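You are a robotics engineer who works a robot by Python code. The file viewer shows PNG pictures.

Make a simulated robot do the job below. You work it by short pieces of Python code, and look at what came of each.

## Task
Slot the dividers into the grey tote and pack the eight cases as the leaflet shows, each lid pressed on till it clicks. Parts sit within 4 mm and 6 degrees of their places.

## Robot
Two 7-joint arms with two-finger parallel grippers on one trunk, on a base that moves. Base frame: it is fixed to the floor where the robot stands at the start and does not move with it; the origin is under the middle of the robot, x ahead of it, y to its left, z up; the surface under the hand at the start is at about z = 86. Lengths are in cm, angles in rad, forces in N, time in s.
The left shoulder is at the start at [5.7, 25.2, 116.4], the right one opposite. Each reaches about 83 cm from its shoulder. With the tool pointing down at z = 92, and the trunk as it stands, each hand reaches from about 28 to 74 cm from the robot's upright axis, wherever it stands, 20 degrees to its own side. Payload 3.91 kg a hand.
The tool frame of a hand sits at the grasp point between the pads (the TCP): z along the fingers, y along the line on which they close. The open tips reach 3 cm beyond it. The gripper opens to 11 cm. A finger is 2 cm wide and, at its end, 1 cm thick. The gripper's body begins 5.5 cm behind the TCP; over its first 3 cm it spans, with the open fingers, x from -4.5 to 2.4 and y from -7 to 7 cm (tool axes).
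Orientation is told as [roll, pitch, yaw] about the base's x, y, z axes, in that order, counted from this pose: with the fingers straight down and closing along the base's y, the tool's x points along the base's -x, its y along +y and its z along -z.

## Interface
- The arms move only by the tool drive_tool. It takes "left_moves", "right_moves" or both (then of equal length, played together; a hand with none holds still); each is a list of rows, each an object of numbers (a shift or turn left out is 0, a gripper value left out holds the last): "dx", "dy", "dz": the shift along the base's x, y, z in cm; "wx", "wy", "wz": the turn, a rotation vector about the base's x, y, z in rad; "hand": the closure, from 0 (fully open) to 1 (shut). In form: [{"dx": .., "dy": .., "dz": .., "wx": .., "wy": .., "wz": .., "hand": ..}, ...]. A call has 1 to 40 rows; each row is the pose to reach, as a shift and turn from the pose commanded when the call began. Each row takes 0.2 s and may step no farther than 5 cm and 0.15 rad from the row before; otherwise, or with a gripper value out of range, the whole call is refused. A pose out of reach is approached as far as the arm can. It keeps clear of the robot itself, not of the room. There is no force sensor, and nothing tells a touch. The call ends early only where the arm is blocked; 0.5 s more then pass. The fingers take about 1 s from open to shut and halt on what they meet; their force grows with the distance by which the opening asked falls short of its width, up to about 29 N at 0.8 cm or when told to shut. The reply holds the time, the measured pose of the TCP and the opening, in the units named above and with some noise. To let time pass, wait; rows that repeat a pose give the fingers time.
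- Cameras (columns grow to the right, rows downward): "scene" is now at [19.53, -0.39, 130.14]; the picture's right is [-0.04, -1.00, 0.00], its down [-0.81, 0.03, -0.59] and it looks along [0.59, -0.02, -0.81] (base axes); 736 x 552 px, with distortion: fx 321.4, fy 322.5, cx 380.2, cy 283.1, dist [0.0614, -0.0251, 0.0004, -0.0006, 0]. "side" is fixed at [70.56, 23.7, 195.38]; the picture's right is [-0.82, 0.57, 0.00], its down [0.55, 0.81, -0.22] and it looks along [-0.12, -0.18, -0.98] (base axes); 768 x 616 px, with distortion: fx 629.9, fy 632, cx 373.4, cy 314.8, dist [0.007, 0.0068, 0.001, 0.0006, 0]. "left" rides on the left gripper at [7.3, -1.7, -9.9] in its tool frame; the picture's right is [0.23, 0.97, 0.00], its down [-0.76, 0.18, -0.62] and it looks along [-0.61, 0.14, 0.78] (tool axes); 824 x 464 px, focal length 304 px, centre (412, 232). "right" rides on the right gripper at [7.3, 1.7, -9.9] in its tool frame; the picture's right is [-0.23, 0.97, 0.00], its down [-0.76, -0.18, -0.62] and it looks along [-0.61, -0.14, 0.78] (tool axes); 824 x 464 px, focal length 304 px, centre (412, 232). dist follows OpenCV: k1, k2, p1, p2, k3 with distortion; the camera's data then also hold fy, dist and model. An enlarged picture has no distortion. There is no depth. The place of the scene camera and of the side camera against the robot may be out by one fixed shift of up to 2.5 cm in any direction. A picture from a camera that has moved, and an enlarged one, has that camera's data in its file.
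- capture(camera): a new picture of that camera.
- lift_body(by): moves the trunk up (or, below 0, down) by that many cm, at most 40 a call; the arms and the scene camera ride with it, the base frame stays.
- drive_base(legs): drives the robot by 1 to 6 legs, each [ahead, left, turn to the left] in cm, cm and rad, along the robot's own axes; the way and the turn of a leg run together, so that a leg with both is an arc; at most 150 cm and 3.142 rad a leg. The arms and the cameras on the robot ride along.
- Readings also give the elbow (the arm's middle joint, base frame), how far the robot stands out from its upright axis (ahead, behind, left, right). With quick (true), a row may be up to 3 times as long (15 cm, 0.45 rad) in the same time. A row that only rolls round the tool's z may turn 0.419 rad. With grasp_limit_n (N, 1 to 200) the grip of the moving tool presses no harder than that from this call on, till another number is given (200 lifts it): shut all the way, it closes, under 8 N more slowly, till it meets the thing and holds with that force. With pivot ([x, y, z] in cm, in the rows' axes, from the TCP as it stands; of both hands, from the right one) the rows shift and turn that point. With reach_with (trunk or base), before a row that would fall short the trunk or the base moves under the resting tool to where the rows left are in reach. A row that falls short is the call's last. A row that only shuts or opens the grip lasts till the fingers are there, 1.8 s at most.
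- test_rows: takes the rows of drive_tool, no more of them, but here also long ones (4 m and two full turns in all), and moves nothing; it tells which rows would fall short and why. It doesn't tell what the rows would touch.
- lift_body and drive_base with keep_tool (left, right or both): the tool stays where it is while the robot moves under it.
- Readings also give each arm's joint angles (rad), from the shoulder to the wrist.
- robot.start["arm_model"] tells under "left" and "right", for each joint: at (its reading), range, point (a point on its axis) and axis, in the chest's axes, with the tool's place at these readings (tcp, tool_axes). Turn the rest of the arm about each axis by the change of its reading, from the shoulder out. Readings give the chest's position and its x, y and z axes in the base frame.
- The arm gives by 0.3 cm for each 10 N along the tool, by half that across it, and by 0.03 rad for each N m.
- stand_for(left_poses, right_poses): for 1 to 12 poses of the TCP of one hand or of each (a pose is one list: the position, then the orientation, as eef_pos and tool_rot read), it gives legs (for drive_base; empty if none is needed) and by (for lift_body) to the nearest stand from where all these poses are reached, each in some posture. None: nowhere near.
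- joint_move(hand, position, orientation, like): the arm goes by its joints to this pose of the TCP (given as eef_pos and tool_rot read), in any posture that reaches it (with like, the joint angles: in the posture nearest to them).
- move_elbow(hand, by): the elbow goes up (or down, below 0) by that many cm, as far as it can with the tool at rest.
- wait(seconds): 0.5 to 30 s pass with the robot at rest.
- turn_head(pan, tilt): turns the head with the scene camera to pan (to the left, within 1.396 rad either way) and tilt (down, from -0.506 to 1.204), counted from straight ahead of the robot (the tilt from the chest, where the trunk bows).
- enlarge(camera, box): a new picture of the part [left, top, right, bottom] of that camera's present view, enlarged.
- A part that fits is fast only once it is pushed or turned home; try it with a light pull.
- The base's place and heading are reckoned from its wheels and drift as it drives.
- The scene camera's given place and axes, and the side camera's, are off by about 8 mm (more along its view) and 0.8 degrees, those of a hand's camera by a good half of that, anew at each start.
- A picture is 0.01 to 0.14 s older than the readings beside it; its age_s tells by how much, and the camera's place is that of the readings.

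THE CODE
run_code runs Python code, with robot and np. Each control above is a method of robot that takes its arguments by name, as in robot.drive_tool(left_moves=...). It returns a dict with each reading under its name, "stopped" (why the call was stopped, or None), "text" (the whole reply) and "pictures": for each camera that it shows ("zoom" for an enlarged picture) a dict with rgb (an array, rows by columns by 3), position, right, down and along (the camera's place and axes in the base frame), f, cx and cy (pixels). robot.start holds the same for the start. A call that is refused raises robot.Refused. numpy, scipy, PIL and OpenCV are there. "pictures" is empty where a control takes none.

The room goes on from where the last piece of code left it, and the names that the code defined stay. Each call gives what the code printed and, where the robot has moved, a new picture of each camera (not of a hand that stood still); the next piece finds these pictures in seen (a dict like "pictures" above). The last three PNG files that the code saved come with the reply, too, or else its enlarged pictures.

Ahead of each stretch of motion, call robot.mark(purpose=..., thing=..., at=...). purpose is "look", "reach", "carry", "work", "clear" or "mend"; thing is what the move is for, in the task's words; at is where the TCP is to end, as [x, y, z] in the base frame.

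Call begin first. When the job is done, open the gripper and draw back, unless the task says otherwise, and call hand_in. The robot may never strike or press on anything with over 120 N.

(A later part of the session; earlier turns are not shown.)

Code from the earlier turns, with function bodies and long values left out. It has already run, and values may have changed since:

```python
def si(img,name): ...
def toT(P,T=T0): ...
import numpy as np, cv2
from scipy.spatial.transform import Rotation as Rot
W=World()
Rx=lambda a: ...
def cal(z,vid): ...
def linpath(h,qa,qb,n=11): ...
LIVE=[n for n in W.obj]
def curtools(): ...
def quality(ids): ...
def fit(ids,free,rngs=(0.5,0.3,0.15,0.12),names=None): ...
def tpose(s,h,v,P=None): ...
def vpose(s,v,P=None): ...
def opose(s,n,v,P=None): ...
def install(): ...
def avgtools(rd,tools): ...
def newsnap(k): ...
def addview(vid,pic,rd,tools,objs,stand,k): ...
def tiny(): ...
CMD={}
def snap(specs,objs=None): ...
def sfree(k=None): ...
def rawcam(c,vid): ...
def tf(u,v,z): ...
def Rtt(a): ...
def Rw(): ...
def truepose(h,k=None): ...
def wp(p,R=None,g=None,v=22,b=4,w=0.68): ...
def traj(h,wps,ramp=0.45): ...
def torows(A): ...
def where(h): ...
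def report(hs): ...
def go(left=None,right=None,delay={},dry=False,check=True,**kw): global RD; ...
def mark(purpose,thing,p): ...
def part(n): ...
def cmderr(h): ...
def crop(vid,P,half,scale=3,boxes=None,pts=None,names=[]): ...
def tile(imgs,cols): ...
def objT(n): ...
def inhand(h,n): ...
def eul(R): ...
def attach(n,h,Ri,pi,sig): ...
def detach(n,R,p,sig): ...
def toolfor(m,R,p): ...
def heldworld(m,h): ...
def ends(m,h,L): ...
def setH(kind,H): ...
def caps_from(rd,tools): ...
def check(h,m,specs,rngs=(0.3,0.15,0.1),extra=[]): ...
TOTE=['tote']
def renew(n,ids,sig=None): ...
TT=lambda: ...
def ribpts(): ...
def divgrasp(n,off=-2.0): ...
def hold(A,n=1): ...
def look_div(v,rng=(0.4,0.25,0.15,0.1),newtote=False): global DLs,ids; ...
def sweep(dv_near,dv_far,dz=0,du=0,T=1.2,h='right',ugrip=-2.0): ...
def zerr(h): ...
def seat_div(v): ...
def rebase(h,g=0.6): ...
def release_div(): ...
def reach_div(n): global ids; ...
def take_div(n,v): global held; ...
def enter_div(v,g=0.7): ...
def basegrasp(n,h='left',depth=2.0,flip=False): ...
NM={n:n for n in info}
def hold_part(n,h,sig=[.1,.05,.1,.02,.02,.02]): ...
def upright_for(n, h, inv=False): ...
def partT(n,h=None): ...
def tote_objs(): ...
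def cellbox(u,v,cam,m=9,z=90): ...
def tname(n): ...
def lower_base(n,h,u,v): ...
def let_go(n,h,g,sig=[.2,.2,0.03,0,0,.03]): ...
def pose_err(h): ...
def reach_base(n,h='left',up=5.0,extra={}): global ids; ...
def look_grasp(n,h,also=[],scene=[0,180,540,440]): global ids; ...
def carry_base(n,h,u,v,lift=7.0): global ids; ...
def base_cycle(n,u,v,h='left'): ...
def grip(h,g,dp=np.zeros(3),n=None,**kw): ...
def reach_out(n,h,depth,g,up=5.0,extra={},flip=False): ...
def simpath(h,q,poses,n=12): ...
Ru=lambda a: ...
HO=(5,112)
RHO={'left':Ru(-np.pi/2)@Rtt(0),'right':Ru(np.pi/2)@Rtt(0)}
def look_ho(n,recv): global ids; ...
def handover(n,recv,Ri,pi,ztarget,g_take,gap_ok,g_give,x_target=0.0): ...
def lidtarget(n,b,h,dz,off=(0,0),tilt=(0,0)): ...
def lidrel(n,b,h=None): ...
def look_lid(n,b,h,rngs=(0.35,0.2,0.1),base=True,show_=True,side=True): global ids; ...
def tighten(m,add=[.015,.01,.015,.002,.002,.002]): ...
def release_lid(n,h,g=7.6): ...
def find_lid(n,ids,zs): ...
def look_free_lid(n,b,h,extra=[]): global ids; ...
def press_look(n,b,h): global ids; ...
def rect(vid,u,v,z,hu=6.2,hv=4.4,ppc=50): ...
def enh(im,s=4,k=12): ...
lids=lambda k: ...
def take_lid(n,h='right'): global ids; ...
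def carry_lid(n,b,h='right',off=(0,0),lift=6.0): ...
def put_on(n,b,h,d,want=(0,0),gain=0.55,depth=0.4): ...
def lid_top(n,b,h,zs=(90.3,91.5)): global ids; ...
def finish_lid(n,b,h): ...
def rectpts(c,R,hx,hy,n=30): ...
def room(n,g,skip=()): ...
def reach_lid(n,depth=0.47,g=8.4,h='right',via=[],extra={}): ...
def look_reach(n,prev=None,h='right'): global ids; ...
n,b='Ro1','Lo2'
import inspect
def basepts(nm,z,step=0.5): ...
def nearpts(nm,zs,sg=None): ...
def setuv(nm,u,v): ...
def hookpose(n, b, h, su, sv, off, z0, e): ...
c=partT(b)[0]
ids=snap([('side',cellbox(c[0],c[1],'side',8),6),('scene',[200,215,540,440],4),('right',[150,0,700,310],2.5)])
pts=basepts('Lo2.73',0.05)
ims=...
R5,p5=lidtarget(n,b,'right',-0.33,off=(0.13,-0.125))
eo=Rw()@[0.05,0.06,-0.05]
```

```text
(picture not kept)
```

```python
print(room('Ro0',8.4)); Rg,pg=basegrasp(NM['Ro0'],'right',0.47); print(toT(pg,TT()),eul(Rtt(0).T@Rg), Rot.from_matrix(Rg@Rtt(0).T).as_rotvec())
n,b='Ro0','Li1'
reach_lid(n); pi=look_reach(n,'Ro1')
```

```text
{}
[ -7.17  -38.055  91.736] [ 0.     0.    -1.677] [0.    0.    1.677]
right at [ -7.118 -38.225  91.81 ] err [ 0.052 -0.17   0.074] mrad [-1.3  2.9 -3.9] gap 8.37 q [1.653, 1.541, -1.435, 2.342, 1.424, -1.436, -0.859] elb [-30. -58. 115.]
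t 221.5 stopped None chest [14.92, 13.34, 117.11]
{'scene77': (0.39, 0.03, 2353), 'right77': (0.25, 0.01, 379), 'side77': (0.78, 0.11, 1421)}
right true-cmd [-0.025 -0.038 -0.048] [-1.7  2.6 -4.7]
tote moved [-0.007 -0.033 -0.002]
Ro1 on (array([ 5.943,  4.043, 90.598]), array([ 6. , -8. ,  9.9]))
Ro0 in hand [ 0.001  0.003 -1.577] [-0.019 -0.077  2.482]
at 221 s; pictures: scene, right, side, none.png
```

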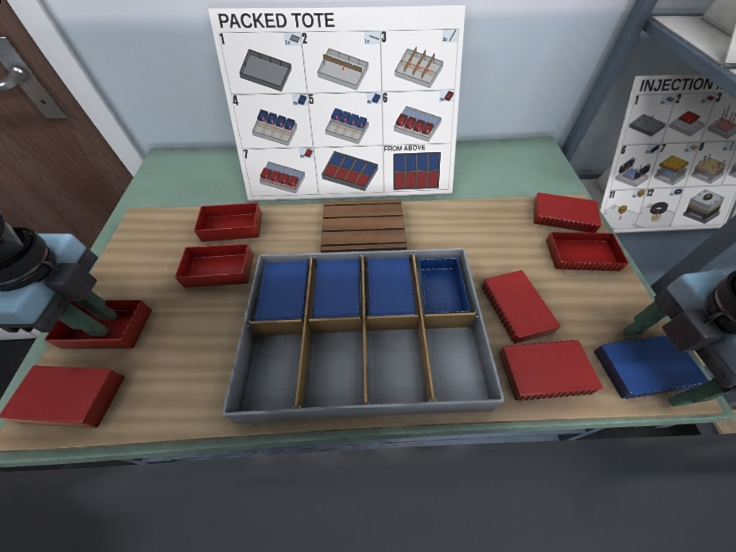

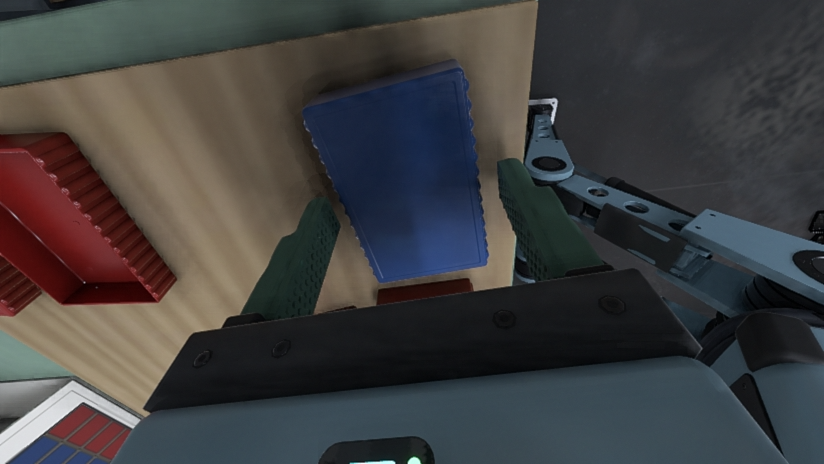

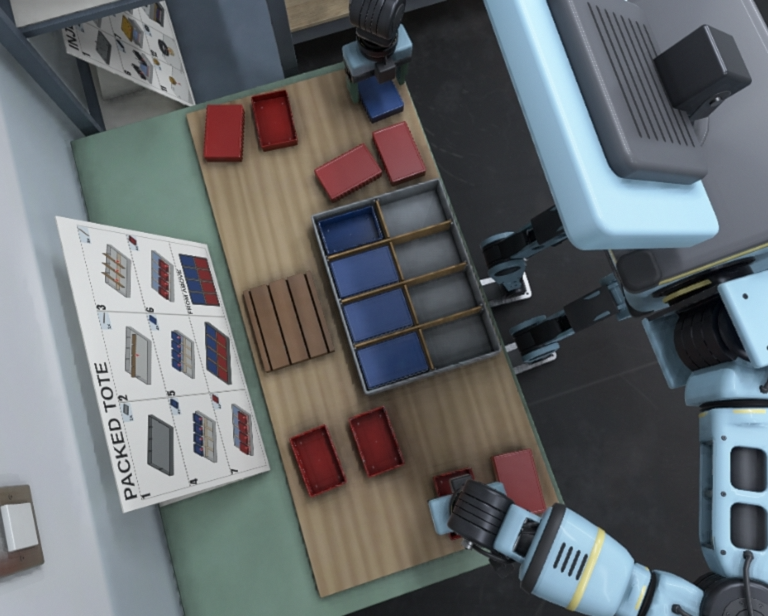

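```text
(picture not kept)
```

```python
def remeasure(b):
    NM[b]=renew(NM[b],ids,[.15,.15,0,0,0,.02]); fit(ids,['o_'+NM[b]],rngs=(0.2,0.1),names=[NM[b]]); print(b,partT(b))
remeasure(b)
def carry_tilt(n,b,su,sv,h='right',o=(0.12,0.12),lift=6.0,via=[]):
    Rt,pt=hookpose(n,b,h,su,sv,(su*o[0],sv*o[1]),1.25,0.36); pc=CMD[h][1]
    mark('carry',tname(n),lidtarget(n,b,h,-0.4)[1])
    go(**{h:hold(traj(h,[wp(pc+[0,0,lift],v=12,b=2)]+via+[wp(pt+[0,0,3.2],Rt,b=1.5),wp(pt+[0,0,1.2],v=4,b=0.3),wp(pt,v=3)]),1)})
    return look_lid(n,b,h,base=False)
def hook_on(n,b,su,sv,h='right',o=(0.12,0.12),push=(0.12,0.12),depth=0.45,gain=0.7):
    Rt,pt=truepose(h); Rc,pc=CMD[h]; e=gain*(pt-pc); e[2]=np.clip(e[2],-0.05,0.05)
    R2,p2=hookpose(n,b,h,su,sv,(su*o[0],sv*o[1]),0.06,0.36)
    R4,p4=hookpose(n,b,h,su,sv,(-su*push[0],-sv*push[1]),0.06,0.36)
    R5,p5=lidtarget(n,b,h,-0.3,off=(-su*push[0],-sv*push[1]))
    go(**{h:hold(traj(h,[wp(p2-e+[0,0,0.85],R2,v=1.5,b=0.1),wp(p2-e,R2,v=1.5,b=0.02),wp(p4-e,R4,v=0.7,b=0.02),wp(p5-e,R5,v=0.8,w=0.09,b=0.02),wp(p5-e-[0,0,depth-0.3],v=1)]),1)})
    d,a=look_lid(n,b,h,base=False,side=False,rngs=(0.35,0.2,0.12))
    ok=d[2]<-0.25 and abs(a[0])<25 and abs(a[1])<18
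    if ok: c=partT(b)[0]; setuv(NM[b],c[0]+d[0]+su*0.05,c[1]+d[1]+sv*0.05)
    return d,a,ok
pi=take_lid(n)
d,a=carry_tilt(n,b,-1,1)
```

```text
{'scene77': (0.39, 0.04, 2375), 'right77': (0.25, 0.01, 379), 'side77': (0.76, 0.1, 1423)}
Li1 (array([  5.952, -12.172,  87.501]), array([-0. ,  0. ,  1.6]))
right at [ -7.059 -38.216  91.82 ] err [ 0.046 -0.182  0.09 ] mrad [-1.3  2.9 -3.9] gap 6.95 q [1.653, 1.541, -1.435, 2.342, 1.424, -1.435, -0.859] elb [-30. -58. 115.]
t 222.4 stopped None chest [14.92, 13.34, 117.11]
{'right78': (0.24, 0.04, 258), 'scene78': (0.22, 0.01, 914)}
right true-cmd [-0.028 -0.083 -0.049] [-1.8  2.9 -6.1]
in hand [-0.     0.005 -1.574] [-0.057  0.038  2.475]
right at [  5.535 -11.866  96.18 ] err [-0.078 -0.053 -0.004] mrad [-0.9  0.2 -0.2] gap 6.95 q [1.848, 0.562, -1.443, 1.922, 1.431, -1.703, 1.347] elb [ -4. -40. 112.]
t 226.8 stopped None chest [14.87, 13.35, 117.42]
{'scene79': (0.44, 0.01, 1666), 'right79': (0.4, 0.05, 743), 'side79': (1.14, 0.15, 434)}
right true-cmd [0.06  0.077 0.008] [-0.9  3.  -1.8]
in hand [-0.043  0.015  2.46   0.     0.008 -1.572]
base (array([  5.952, -12.172,  87.501]), array([-0. ,  0. ,  1.6])) lid rel (array([-0.089,  0.202,  1.272]), array([-58.6, -32.4,   0.7]))
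at 227 s; pictures: scene, right, side, none.png, a.png
```

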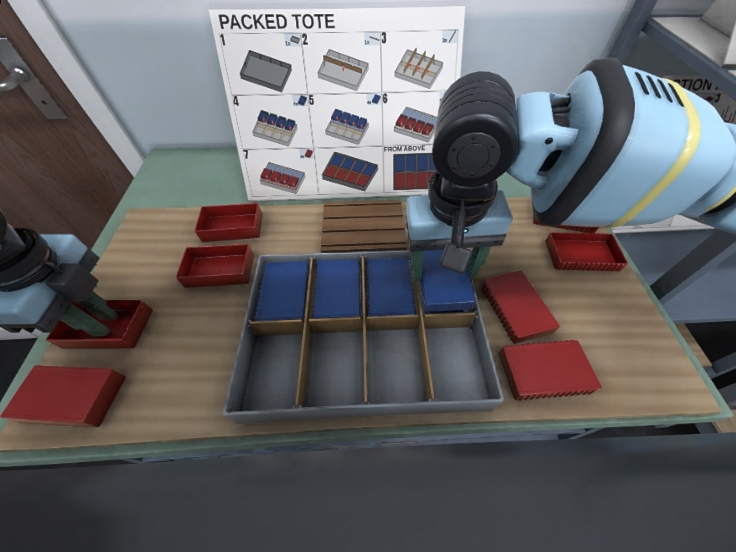

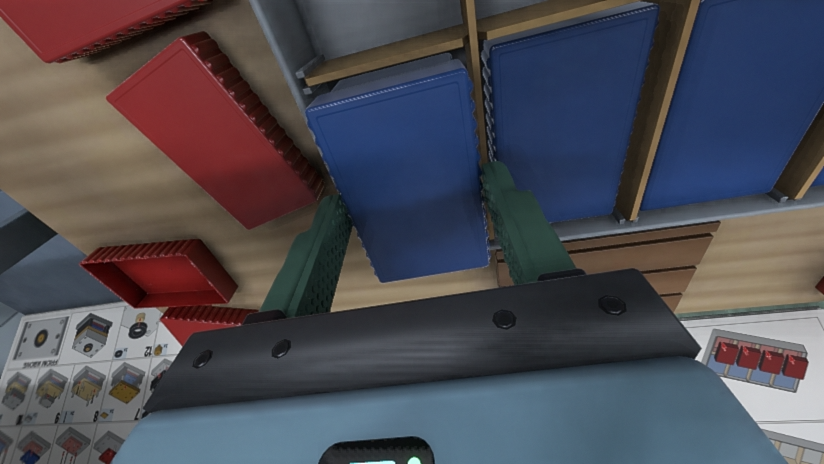

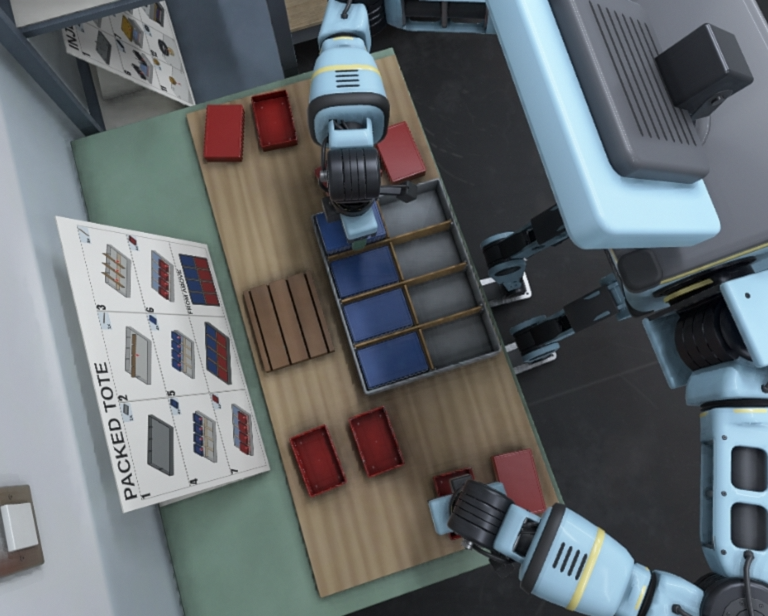

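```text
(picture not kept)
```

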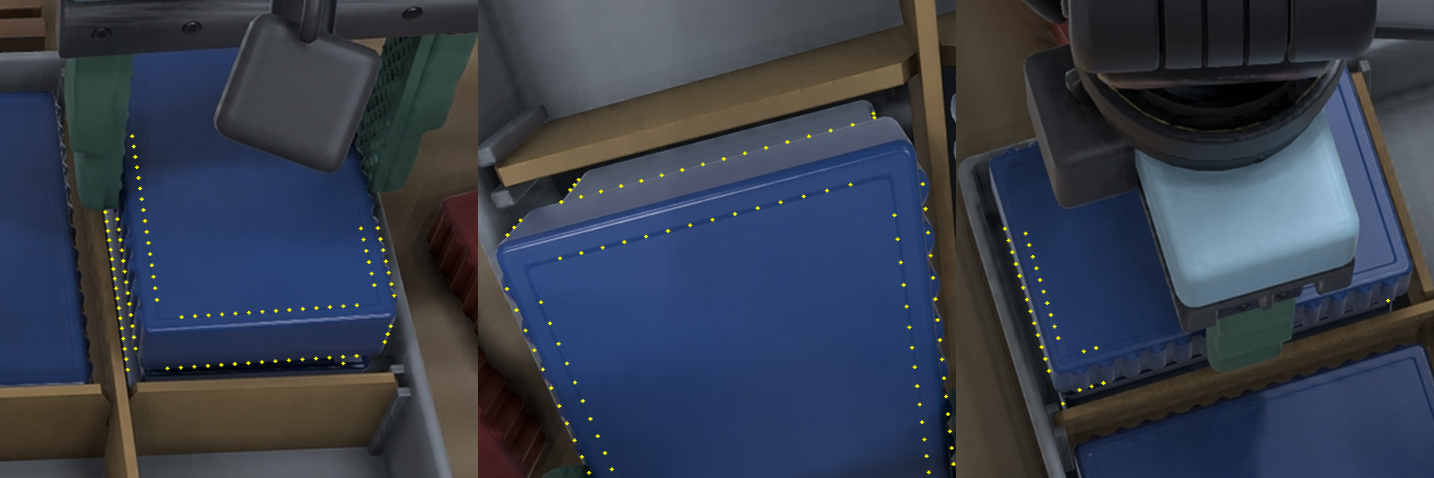

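```python
d,a,ok=hook_on(n,b,-1,1,depth=0.34,push=(0.11,0.11),gain=0.8); print(ok)
```

```text
right at [  5.94  -12.455  94.67 ] err [-0.032 -0.078  0.087] mrad [-4.7 -1.2  0.2] gap 6.95 q [1.803, 0.597, -1.429, 1.902, 1.436, -1.649, 1.292] elb [ -5. -41. 112.]
t 229.3 stopped None chest [14.86, 13.34, 117.42]
{'scene80': (0.42, 0.03, 1648), 'right80': (0.45, 0.04, 708)}
right true-cmd [0.035 0.041 0.103] [-3.8  1.5  0.2]
in hand [-0.038  0.011  2.454  0.     0.007 -1.572]
base (array([  5.952, -12.172,  87.501]), array([-0. ,  0. ,  1.6])) lid rel (array([ 0.086, -0.151, -0.238]), array([-3.5,  1.4, -0.3]))
False
at 229 s; pictures: scene, right, side, none.png, a.png
```

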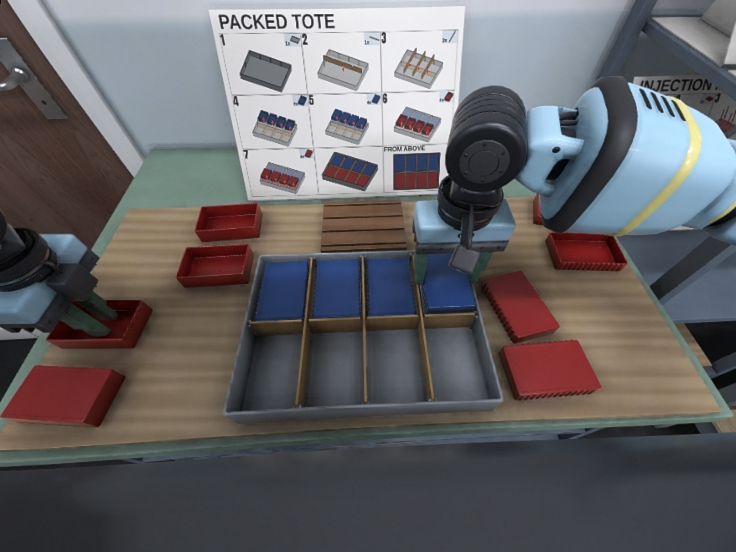

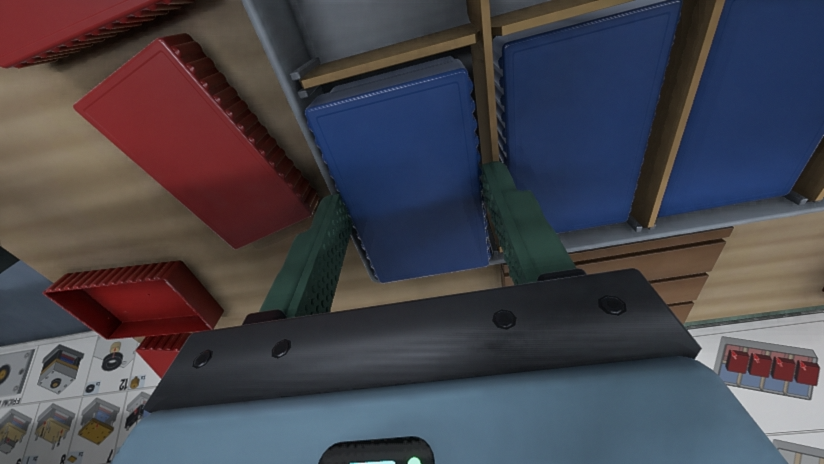

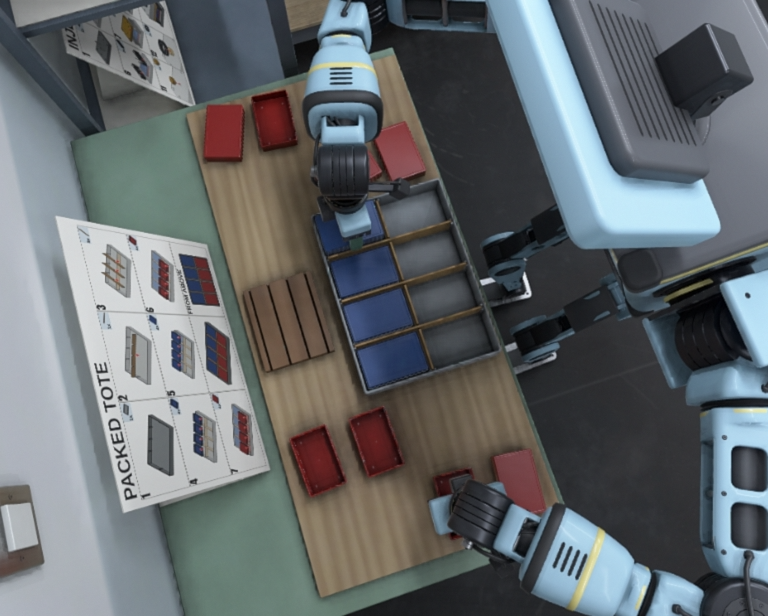

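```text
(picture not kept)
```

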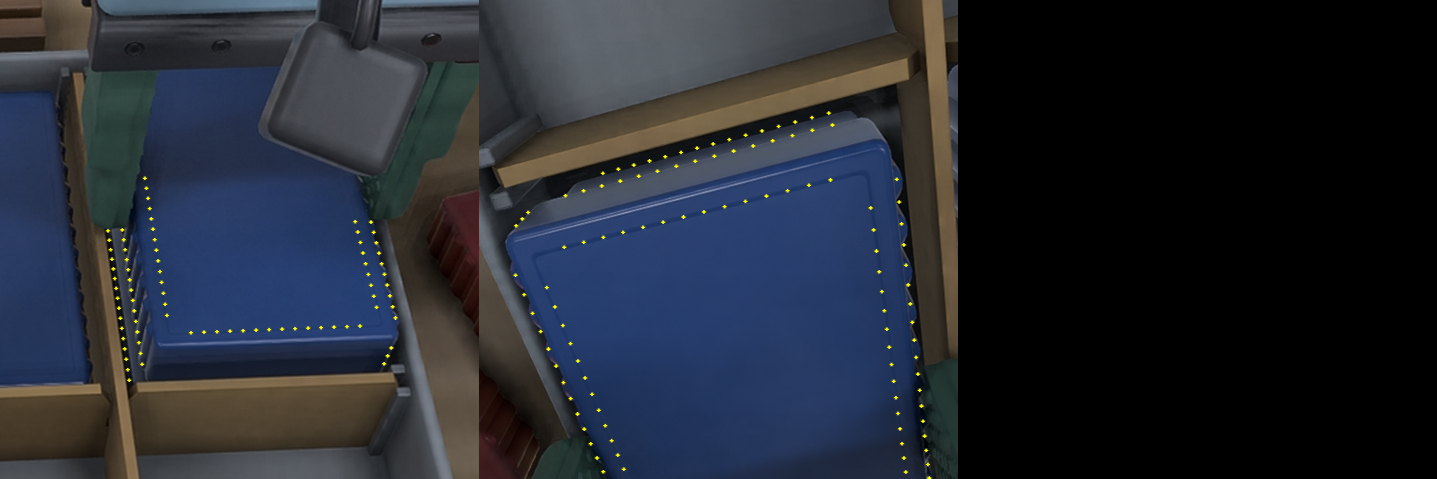

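```python
c=partT(b)[0]; setuv(NM[b],c[0]+d[0]-0.05,c[1]+d[1]+0.05)
print(finish_lid(n,b,'right'))
```

```text
right at [  5.761 -12.414  94.55 ] err [-0.235 -0.066 -0.101] mrad [-2.  -2.3  0.1] gap 7.6 q [1.803, 0.597, -1.429, 1.906, 1.436, -1.649, 1.295] elb [ -5. -41. 111.]
t 230.1 stopped None chest [14.86, 13.35, 117.42]
{'scene81': (0.41, 0.02, 1567), 'right81': (0.5, 0.07, 580)}
{'scene81': (0.42, 0.01, 1645), 'right81': (0.51, 0.06, 721)}
Ro0 top [  5.975 -12.289  90.842] [-6.9 15.   6.9] tip z 91.679 give 0.03
right at [  6.034 -12.385  93.64 ] err [ 0.059 -0.096  1.07 ] mrad [-1.  -8.3  2.1] gap 0.0 q [1.78, 0.595, -1.436, 1.895, 1.408, -1.635, 1.286] elb [ -5. -41. 111.]
t 233.7 stopped None chest [14.54, 13.37, 117.31]
{'scene82': (0.43, 0.03, 1574), 'right82': (0.47, 0.1, 481)}
{'scene82': (0.41, 0.03, 1633), 'right82': (0.52, 0.06, 582)}
Ro0 top [  5.793 -12.201  90.616] [-12.8   8.9   4. ] tip z 90.617 give 1.05
True
at 234 s; pictures: scene, right, side, none.png
```

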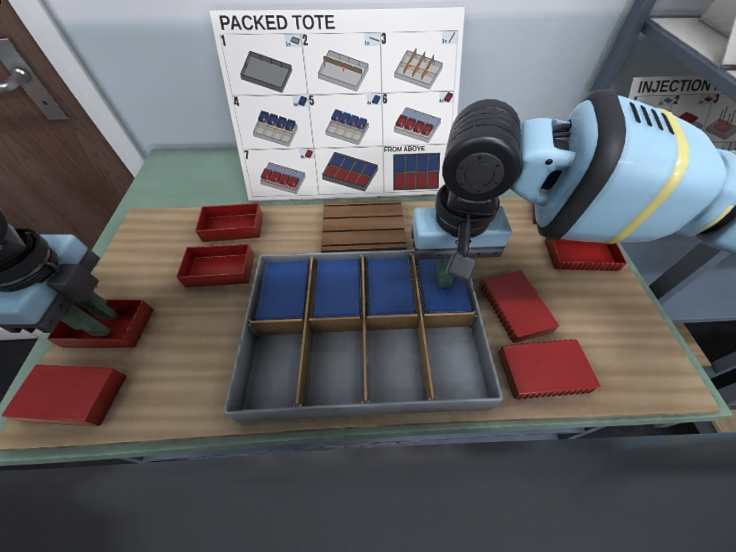

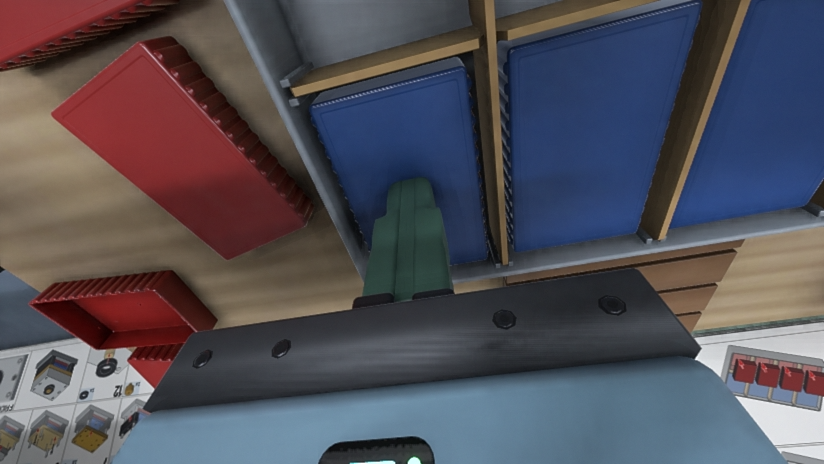

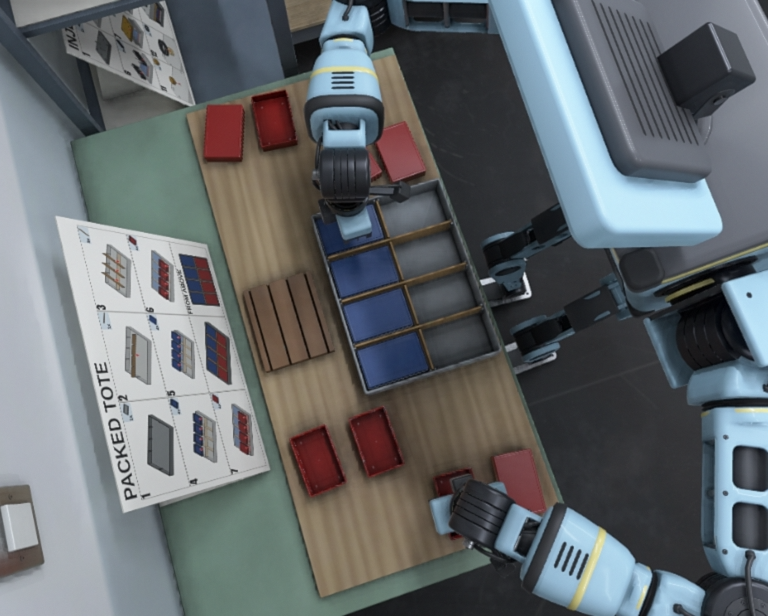

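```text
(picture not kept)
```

```python
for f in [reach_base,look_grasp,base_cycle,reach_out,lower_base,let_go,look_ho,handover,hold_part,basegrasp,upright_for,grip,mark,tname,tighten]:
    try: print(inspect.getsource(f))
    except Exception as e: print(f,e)
print(HO,{h:Rw().T@RHO[h] for h in RHO})
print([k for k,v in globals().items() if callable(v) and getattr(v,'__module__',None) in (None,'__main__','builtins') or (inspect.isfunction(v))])
```

```text
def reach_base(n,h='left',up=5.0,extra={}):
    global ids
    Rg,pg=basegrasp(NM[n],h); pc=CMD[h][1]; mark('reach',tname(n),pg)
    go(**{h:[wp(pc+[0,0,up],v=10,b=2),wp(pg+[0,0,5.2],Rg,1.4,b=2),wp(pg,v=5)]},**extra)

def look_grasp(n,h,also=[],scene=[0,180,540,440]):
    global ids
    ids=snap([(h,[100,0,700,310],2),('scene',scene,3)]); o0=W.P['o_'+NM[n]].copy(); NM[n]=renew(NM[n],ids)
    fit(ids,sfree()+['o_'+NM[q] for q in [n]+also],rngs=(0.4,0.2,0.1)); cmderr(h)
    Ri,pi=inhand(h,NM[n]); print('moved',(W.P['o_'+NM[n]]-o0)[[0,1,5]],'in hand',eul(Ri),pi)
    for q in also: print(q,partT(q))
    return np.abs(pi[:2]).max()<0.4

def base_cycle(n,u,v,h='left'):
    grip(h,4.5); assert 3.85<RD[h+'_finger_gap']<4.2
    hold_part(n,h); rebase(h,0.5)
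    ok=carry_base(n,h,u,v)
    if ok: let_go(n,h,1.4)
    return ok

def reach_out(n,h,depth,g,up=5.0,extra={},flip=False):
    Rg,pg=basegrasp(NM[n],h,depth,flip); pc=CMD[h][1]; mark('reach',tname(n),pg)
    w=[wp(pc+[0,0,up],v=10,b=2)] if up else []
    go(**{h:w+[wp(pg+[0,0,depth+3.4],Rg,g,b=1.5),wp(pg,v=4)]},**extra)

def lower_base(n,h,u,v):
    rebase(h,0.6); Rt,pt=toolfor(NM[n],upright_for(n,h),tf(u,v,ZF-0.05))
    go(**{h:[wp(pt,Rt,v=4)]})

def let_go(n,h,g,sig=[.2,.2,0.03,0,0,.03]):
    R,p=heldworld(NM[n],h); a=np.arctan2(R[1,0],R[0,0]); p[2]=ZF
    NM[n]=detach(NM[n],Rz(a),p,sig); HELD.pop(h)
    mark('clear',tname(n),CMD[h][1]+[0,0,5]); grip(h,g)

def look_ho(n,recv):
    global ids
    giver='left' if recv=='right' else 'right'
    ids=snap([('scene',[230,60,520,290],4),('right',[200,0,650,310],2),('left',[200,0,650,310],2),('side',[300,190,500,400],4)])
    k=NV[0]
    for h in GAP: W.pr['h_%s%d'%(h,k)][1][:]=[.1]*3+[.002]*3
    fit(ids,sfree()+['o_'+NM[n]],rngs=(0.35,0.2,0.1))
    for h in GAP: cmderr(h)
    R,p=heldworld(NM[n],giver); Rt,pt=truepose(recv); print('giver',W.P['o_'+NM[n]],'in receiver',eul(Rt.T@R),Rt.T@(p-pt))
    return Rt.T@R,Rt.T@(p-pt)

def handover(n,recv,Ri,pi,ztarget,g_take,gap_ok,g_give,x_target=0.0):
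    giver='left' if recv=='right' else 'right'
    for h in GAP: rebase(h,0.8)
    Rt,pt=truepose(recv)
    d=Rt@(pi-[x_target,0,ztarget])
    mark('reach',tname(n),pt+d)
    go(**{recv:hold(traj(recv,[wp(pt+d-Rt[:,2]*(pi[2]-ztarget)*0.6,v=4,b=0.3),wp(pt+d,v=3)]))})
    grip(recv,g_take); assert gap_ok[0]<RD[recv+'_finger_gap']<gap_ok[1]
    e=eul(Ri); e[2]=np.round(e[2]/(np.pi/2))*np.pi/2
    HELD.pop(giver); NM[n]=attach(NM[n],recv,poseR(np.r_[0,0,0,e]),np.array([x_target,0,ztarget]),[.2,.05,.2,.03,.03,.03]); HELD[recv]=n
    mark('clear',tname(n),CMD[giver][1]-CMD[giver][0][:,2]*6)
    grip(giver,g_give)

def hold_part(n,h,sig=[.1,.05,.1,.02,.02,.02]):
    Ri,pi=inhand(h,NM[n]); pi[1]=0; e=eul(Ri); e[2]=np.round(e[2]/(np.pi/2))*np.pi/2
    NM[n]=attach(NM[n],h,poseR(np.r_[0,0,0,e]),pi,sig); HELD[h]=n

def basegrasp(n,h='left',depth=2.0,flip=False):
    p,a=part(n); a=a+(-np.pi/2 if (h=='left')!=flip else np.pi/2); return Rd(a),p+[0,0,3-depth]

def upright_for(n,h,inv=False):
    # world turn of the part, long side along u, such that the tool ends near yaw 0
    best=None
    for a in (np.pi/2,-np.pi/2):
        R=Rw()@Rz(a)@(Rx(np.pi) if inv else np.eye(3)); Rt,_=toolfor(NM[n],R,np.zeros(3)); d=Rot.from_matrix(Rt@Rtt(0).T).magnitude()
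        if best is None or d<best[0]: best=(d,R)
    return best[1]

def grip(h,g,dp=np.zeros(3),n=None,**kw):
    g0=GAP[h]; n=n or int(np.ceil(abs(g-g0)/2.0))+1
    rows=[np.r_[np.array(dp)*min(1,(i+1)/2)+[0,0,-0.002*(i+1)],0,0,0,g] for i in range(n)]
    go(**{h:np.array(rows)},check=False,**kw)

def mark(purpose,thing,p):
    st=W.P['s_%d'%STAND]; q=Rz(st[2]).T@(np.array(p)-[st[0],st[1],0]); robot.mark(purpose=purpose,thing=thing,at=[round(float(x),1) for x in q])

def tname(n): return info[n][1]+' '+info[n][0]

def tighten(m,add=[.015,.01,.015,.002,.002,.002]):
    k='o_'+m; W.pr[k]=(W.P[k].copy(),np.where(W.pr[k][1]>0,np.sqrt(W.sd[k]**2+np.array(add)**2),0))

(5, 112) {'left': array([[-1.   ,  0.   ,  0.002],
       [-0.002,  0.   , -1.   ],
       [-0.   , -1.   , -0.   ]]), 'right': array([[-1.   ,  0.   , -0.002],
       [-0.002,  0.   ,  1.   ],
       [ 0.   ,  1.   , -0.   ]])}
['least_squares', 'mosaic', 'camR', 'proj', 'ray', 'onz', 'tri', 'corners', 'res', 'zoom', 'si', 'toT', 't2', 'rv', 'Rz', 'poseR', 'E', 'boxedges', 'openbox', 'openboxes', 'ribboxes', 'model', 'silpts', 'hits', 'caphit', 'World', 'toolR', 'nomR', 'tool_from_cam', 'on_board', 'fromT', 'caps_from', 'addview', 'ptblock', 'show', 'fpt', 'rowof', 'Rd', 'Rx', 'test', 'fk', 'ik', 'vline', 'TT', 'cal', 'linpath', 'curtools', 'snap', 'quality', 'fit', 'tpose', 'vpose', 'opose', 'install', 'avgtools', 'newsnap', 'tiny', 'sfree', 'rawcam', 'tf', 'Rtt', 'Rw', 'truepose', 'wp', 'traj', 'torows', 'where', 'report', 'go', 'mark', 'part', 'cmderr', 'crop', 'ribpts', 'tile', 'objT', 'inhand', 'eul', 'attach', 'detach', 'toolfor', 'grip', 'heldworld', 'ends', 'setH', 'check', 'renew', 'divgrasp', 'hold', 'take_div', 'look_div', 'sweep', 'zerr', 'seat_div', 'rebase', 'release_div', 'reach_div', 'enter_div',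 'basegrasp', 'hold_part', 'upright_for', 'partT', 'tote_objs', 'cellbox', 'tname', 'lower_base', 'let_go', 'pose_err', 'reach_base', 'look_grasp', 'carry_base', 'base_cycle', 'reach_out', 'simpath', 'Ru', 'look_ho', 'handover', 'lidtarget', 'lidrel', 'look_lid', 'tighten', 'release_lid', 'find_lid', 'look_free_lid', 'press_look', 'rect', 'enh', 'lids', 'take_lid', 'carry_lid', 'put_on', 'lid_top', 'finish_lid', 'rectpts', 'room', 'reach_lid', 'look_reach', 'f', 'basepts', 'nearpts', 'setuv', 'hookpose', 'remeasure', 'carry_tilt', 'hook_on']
at 234 s; pictures: none, as the robot has not moved
```

```python
pc=CMD['right'][1]; pw=tf(5,-12,112)
mark('clear',tname('Ro0'),pw)
go(right=[wp(pc+[0,0,1.4],v=4,b=0.3),wp(pc+[0,0,7],v=12,b=3),wp(pw,RHO['right'],1.4)])
ids=snap([('scene',[200,215,540,440],4),('side',[300,170,510,400],5),('left',[100,0,700,310],2)])
st=[]
for q in ['Ri2','Ro1','Ri3','Ro0']:
    NM[q]=renew(NM[q],ids,[.15,.15,.3,.01,.01,.02]); st.append(NM[q])
TOTE[0]=renew(TOTE[0],ids,[.1,.1,0,0,0,.005]); o0=W.P['o_'+TOTE[0]].copy(); st.append(TOTE[0])
dv=[renew(q,ids,[.08,.08,.05,.002,.002,.005]) for q in list(LIVE) if q[0]=='D']
fit(ids,sfree()+['o_'+q for q in st+dv],rngs=(0.25,0.15,0.1))
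print('tote moved',(W.P['o_'+TOTE[0]]-o0)[[0,1,5]])
for q in ['Ri2','Ro1','Ri3','Ro0']: print(q,partT(q))
for q in dv: print(q,toT(objT(q)[1],TT()))
si(tile([crop(k,tf(0,0,91),18,3.6,names=st+dv) for k in ids[:2]],2),'a.png')
```

```text
right at [  4.823 -12.068 111.93 ] err [-0.177 -0.068 -0.07 ] mrad [ 4.2  0.  -2.8] gap 1.33 q [1.154, 0.894, -0.637, 1.995, 2.409, -0.845, 0.511] elb [-17. -49. 101.]
t 237.5 stopped None chest [14.86, 13.31, 117.29]
{'scene83': (0.24, 0.01, 1715), 'side83': (0.28, 0.01, 1540), 'left83': (0.31, 0.12, 226)}
tote moved [-0.003 -0.02   0.   ]
Ri2 (array([ 5.869, 12.108, 90.598]), array([13.2,  1.8, 15.8]))
Ro1 (array([ 5.946,  4.045, 90.576]), array([ 0.5, -3.8, 10.5]))
Ri3 (array([ 5.825, -4.03 , 90.617]), array([-32.6,   5.9,  -2.7]))
Ro0 (array([  5.843, -12.2  ,  90.736]), array([-15.2, -14.9,   7.3]))
DL.125 [-0.028  0.096 87.548]
D1.126 [-0.292  8.135 87.495]
D2.127 [-0.113  0.065 87.518]
D3.128 [-0.133 -8.092 87.474]
at 238 s; pictures: scene, right, side, none.png, a.png
```

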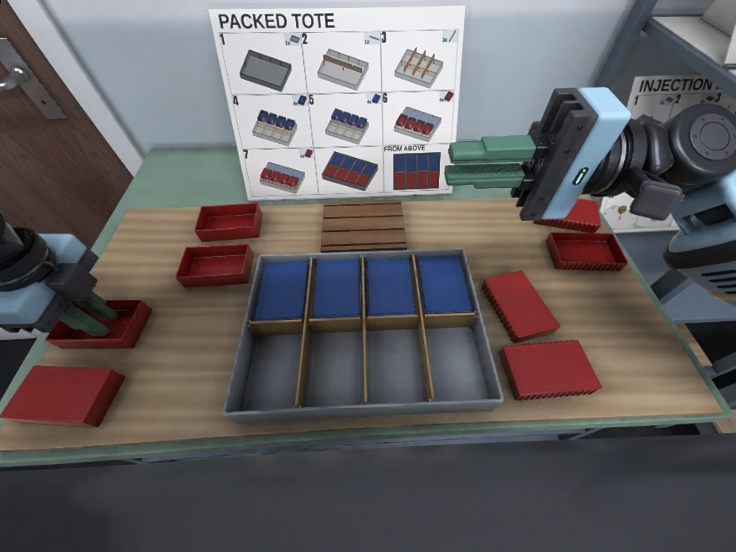

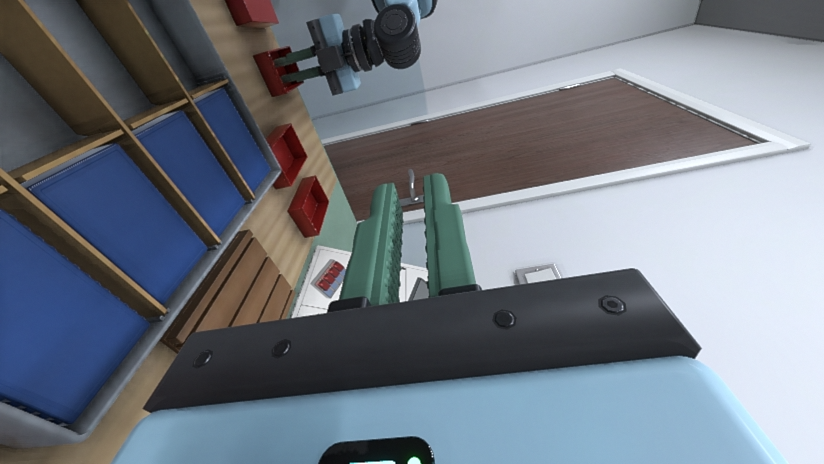

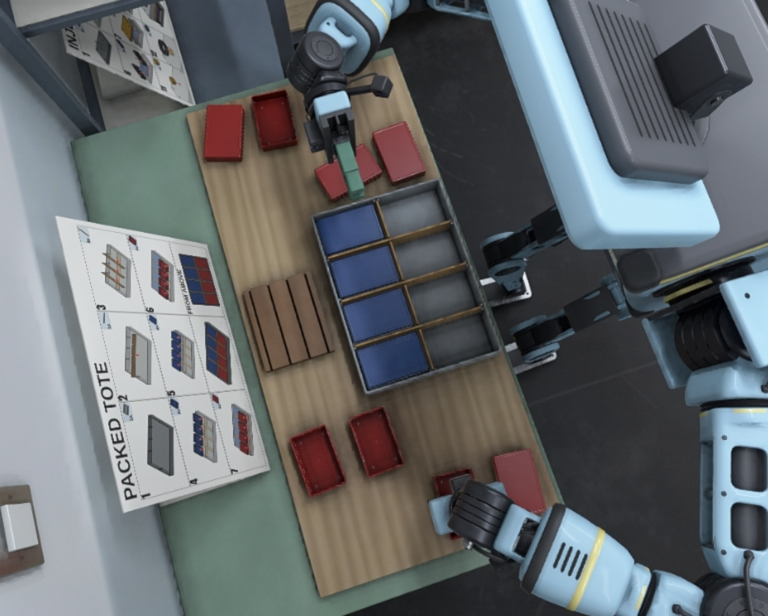

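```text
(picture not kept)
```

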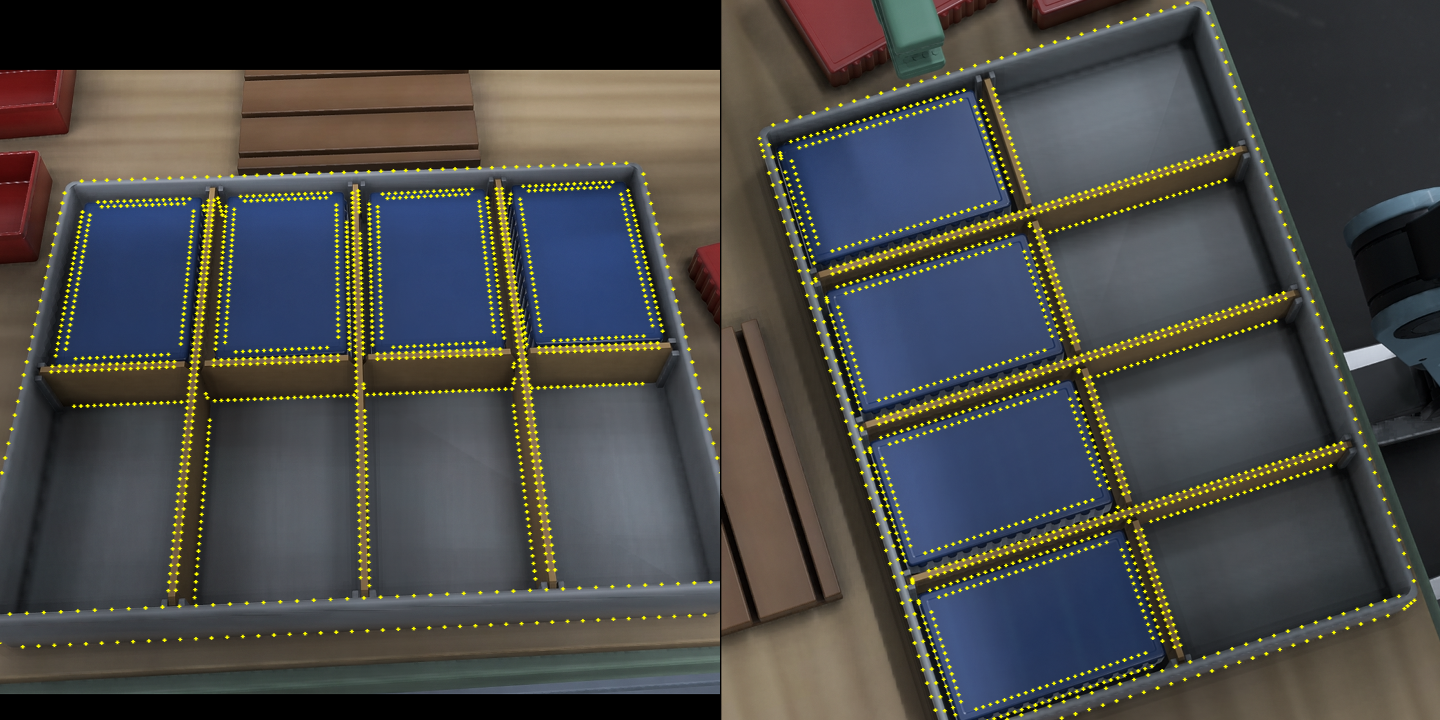

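```python
ids=snap([('scene',[240,240,490,335],6),('side',[305,195,440,400],6),('right',[0,70,300,450],3)])
BL=['Ri2','Ro1','Ri3','Ro0']
for q in BL:
    NM[q]=renew(NM[q],ids,[.15,.15,.4,.03,.03,.02]); P=W.P['o_'+NM[q]]; P[3]=np.pi; P[4]=0; P[2]=90.65; W.pr['o_'+NM[q]][0][:]=P
fit(ids,sfree(),rngs=(0.25,0.12),names=[TOTE[0]]+dv)
fit(ids,sfree()+['o_'+NM[q] for q in BL],rngs=(0.15,0.1,0.07))
for q in BL: print(q,partT(q),W.sd['o_'+NM[q]].round(3))
c=partT('Ro0')[0]
si(tile([crop(k,tf(*partT(q)[0]),7,2.6,names=[NM[q]]) for q in ('Ro0','Ri3') for k in ids],3),'a.png')
```

```text
{'scene84': (0.2, 0.01, 509), 'side84': (0.22, 0.0, 607), 'right84': (0.4, 0.01, 388)}
{'scene84': (0.27, 0.01, 1001), 'side84': (0.31, 0.0, 1150), 'right84': (0.31, 0.0, 880)}
Ri2 (array([ 5.875, 12.11 , 90.593]), array([ 3.3,  1. , 17.1])) [0.009 0.009 0.017 0.003 0.006 0.003]
Ro1 (array([ 5.951,  4.045, 90.583]), array([ 0.7,  0.3, 10.4])) [0.008 0.009 0.016 0.003 0.006 0.003]
Ri3 (array([ 5.847, -4.046, 90.573]), array([ 6.9, -2. , -0.4])) [0.008 0.008 0.013 0.003 0.005 0.002]
Ro0 (array([  5.841, -12.226,  90.661]), array([-30.1, -17.8,   3.3])) [0.011 0.009 0.017 0.004 0.007 0.003]
at 238 s; pictures: none.png, a.png
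```

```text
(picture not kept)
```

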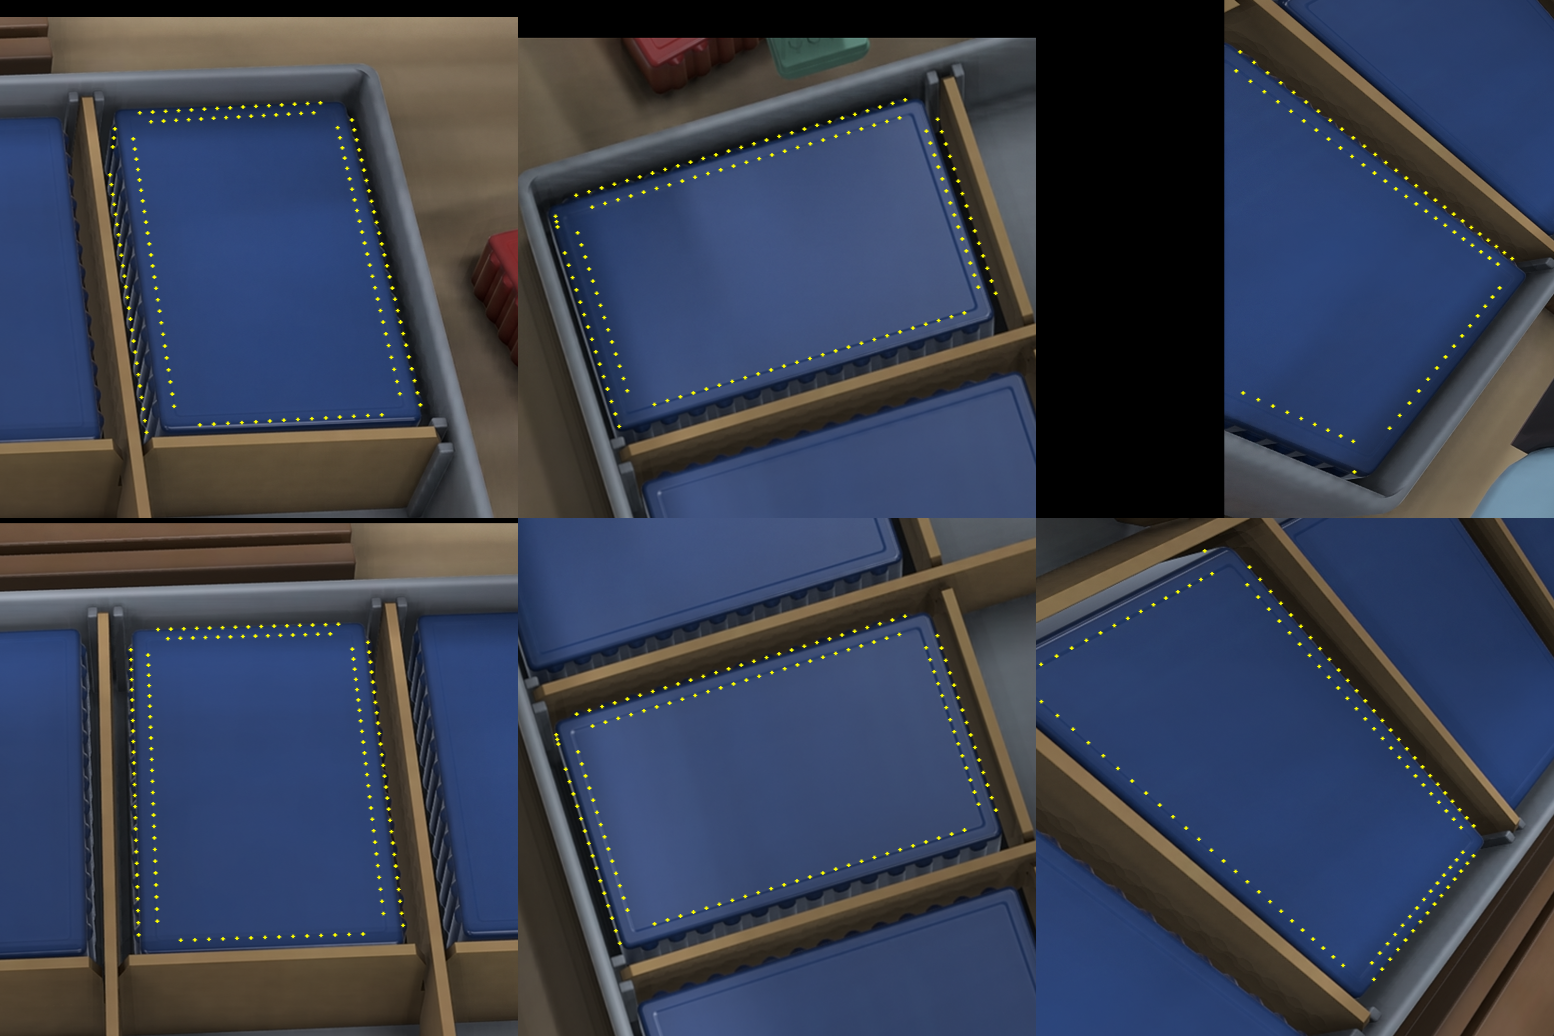

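```python
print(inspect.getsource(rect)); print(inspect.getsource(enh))
def groove(vid,c,z,yaw=0):
    # positions of the 4 groove lines of a lid's top in a view rectified to height z
    v=W.views[vid]; g=cv2.GaussianBlur(v['rgb'].astype(np.float32).mean(2),(0,0),0.8); out={}
    gw,gl=5.79/2,9.853/2; t=np.arange(-0.25,0.251,0.005)
    for nm,(ax,s) in dict(near=(0,-1),far=(0,1),right=(1,-1),left=(1,1)).items():
        res=[]
        for seg in ((-0.85,-0.1),(0.1,0.85)):
            al=np.linspace(*seg,40)*(gw if ax==0 else gl); A,T=np.meshgrid(al,t)
            U,V=((s*gl+T,A) if ax==0 else (A,s*gw+T)); U,V=c[0]+U-yaw*V,c[1]+V+yaw*U
            P=np.array([tf(a,b_,z) for a,b_ in zip(U.ravel(),V.ravel())]); uv=W.project(v,P).astype(np.float32)
            I=cv2.remap(g,uv[:,0].reshape(U.shape)-0.5,uv[:,1].reshape(U.shape)-0.5,cv2.INTER_LINEAR).mean(1); res.append(I)
        out[nm]=res
    return t,out
import matplotlib
```

```text
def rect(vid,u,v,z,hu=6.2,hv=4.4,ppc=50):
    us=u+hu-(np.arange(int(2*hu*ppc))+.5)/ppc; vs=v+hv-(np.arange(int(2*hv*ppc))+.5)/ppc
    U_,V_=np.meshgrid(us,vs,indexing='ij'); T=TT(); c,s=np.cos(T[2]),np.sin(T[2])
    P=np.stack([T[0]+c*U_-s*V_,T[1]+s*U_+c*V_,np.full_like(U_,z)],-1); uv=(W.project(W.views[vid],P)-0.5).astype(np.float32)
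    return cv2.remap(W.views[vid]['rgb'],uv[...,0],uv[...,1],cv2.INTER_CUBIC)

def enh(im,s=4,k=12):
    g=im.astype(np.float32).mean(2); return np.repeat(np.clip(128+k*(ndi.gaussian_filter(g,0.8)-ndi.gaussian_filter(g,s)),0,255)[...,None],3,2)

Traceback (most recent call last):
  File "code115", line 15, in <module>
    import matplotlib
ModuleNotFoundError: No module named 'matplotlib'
at 238 s; pictures: none, as the robot has not moved
```

```python
def rectshow(q,ids,z=90.58,ppc=42):
    c,a=partT(q); ims=[]
    for k in ids:
        im=enh(rect(k,c[0],c[1],z,ppc=ppc)).astype(np.uint8).copy()
        for su in (-1,1):
            for sv in (-1,1):
                for fu,fv in ((1,0.7),(0.8,1),(0,1),(1,0)):
                    U,V=su*fu*9.853/2,sv*fv*5.79/2; U,V=U-a[2]*1e-3*V,V+a[2]*1e-3*U
                    cv2.circle(im,(int(((4.4-V)*ppc-.5)*16),int(((6.2-U)*ppc-.5)*16)),28,(255,0,0),-1,cv2.LINE_AA,4)
        ims.append(im)
    return ims
si(tile(rectshow('Ro0',ids)+rectshow('Ri3',ids),3),'a.png')
```

```text
at 238 s; pictures: a.png
```

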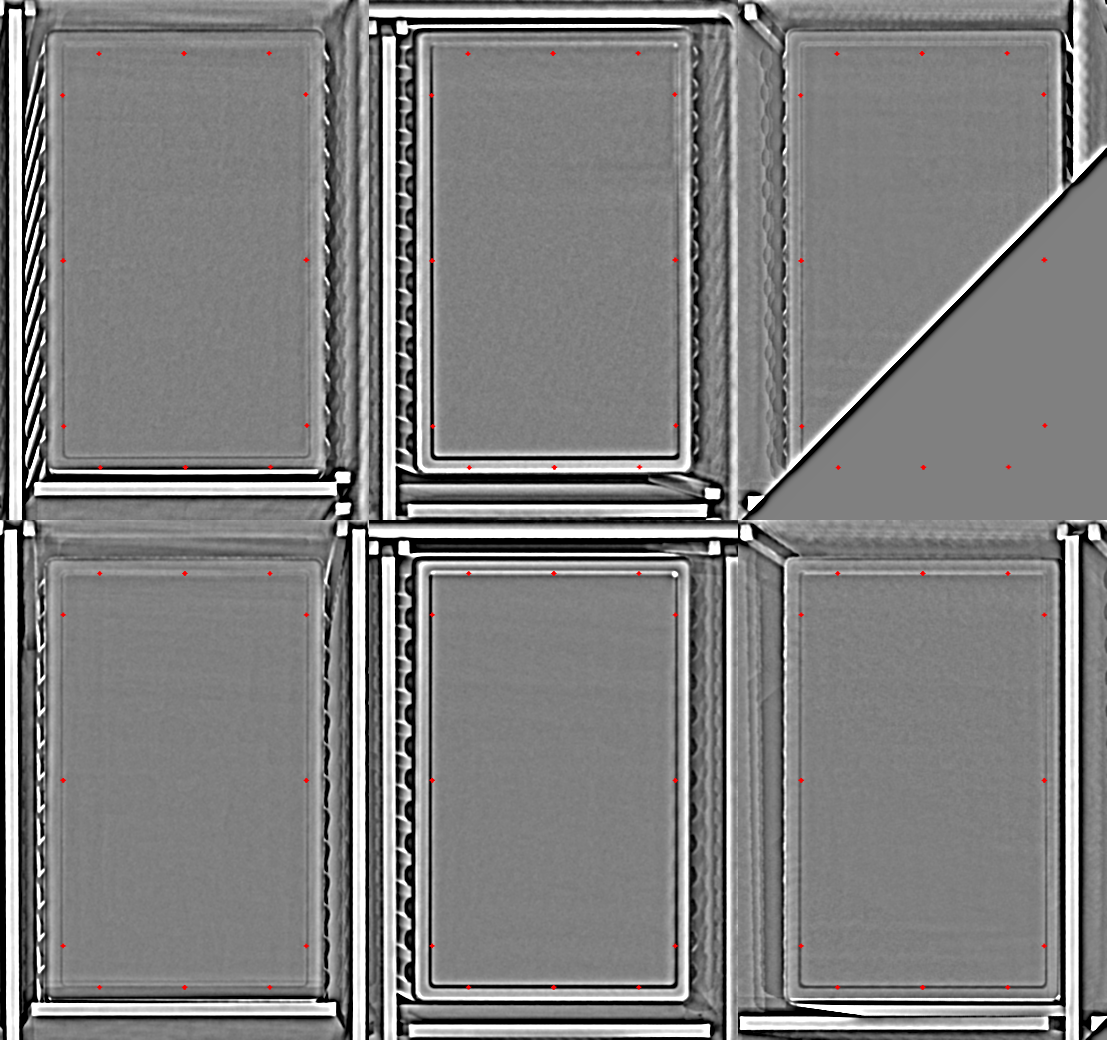

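```python
P=W.P['o_'+NM['Ro0']]; P[2]=90.58; P[3]=np.pi; P[4]=0; W.pr['o_'+NM['Ro0']][0][:]=P; setuv(NM['Ro0'],6.08,-12.24)
fit(ids,sfree()+['o_'+NM['Ro0']],rngs=(0.1,0.07)); print(partT('Ro0'))
ok=look_grasp('Lo1','left')
```

```text
{'scene84': (0.28, 0.0, 1010), 'side84': (0.31, 0.0, 1195), 'right84': (0.3, 0.0, 881)}
(array([  6.068, -12.239,  90.594]), array([-13.6,   0.7,   2.6]))
{'left85': (0.33, 0.13, 227), 'scene85': (0.17, 0.0, 2142)}
left true-cmd [ 0.088 -0.121  0.094] [1.5 0.4 4.5]
moved [ 0.002 -0.005  0.   ] in hand [3.14  0.    1.575] [ 0.115 -0.106  3.941]
at 238 s; pictures: none.png
```

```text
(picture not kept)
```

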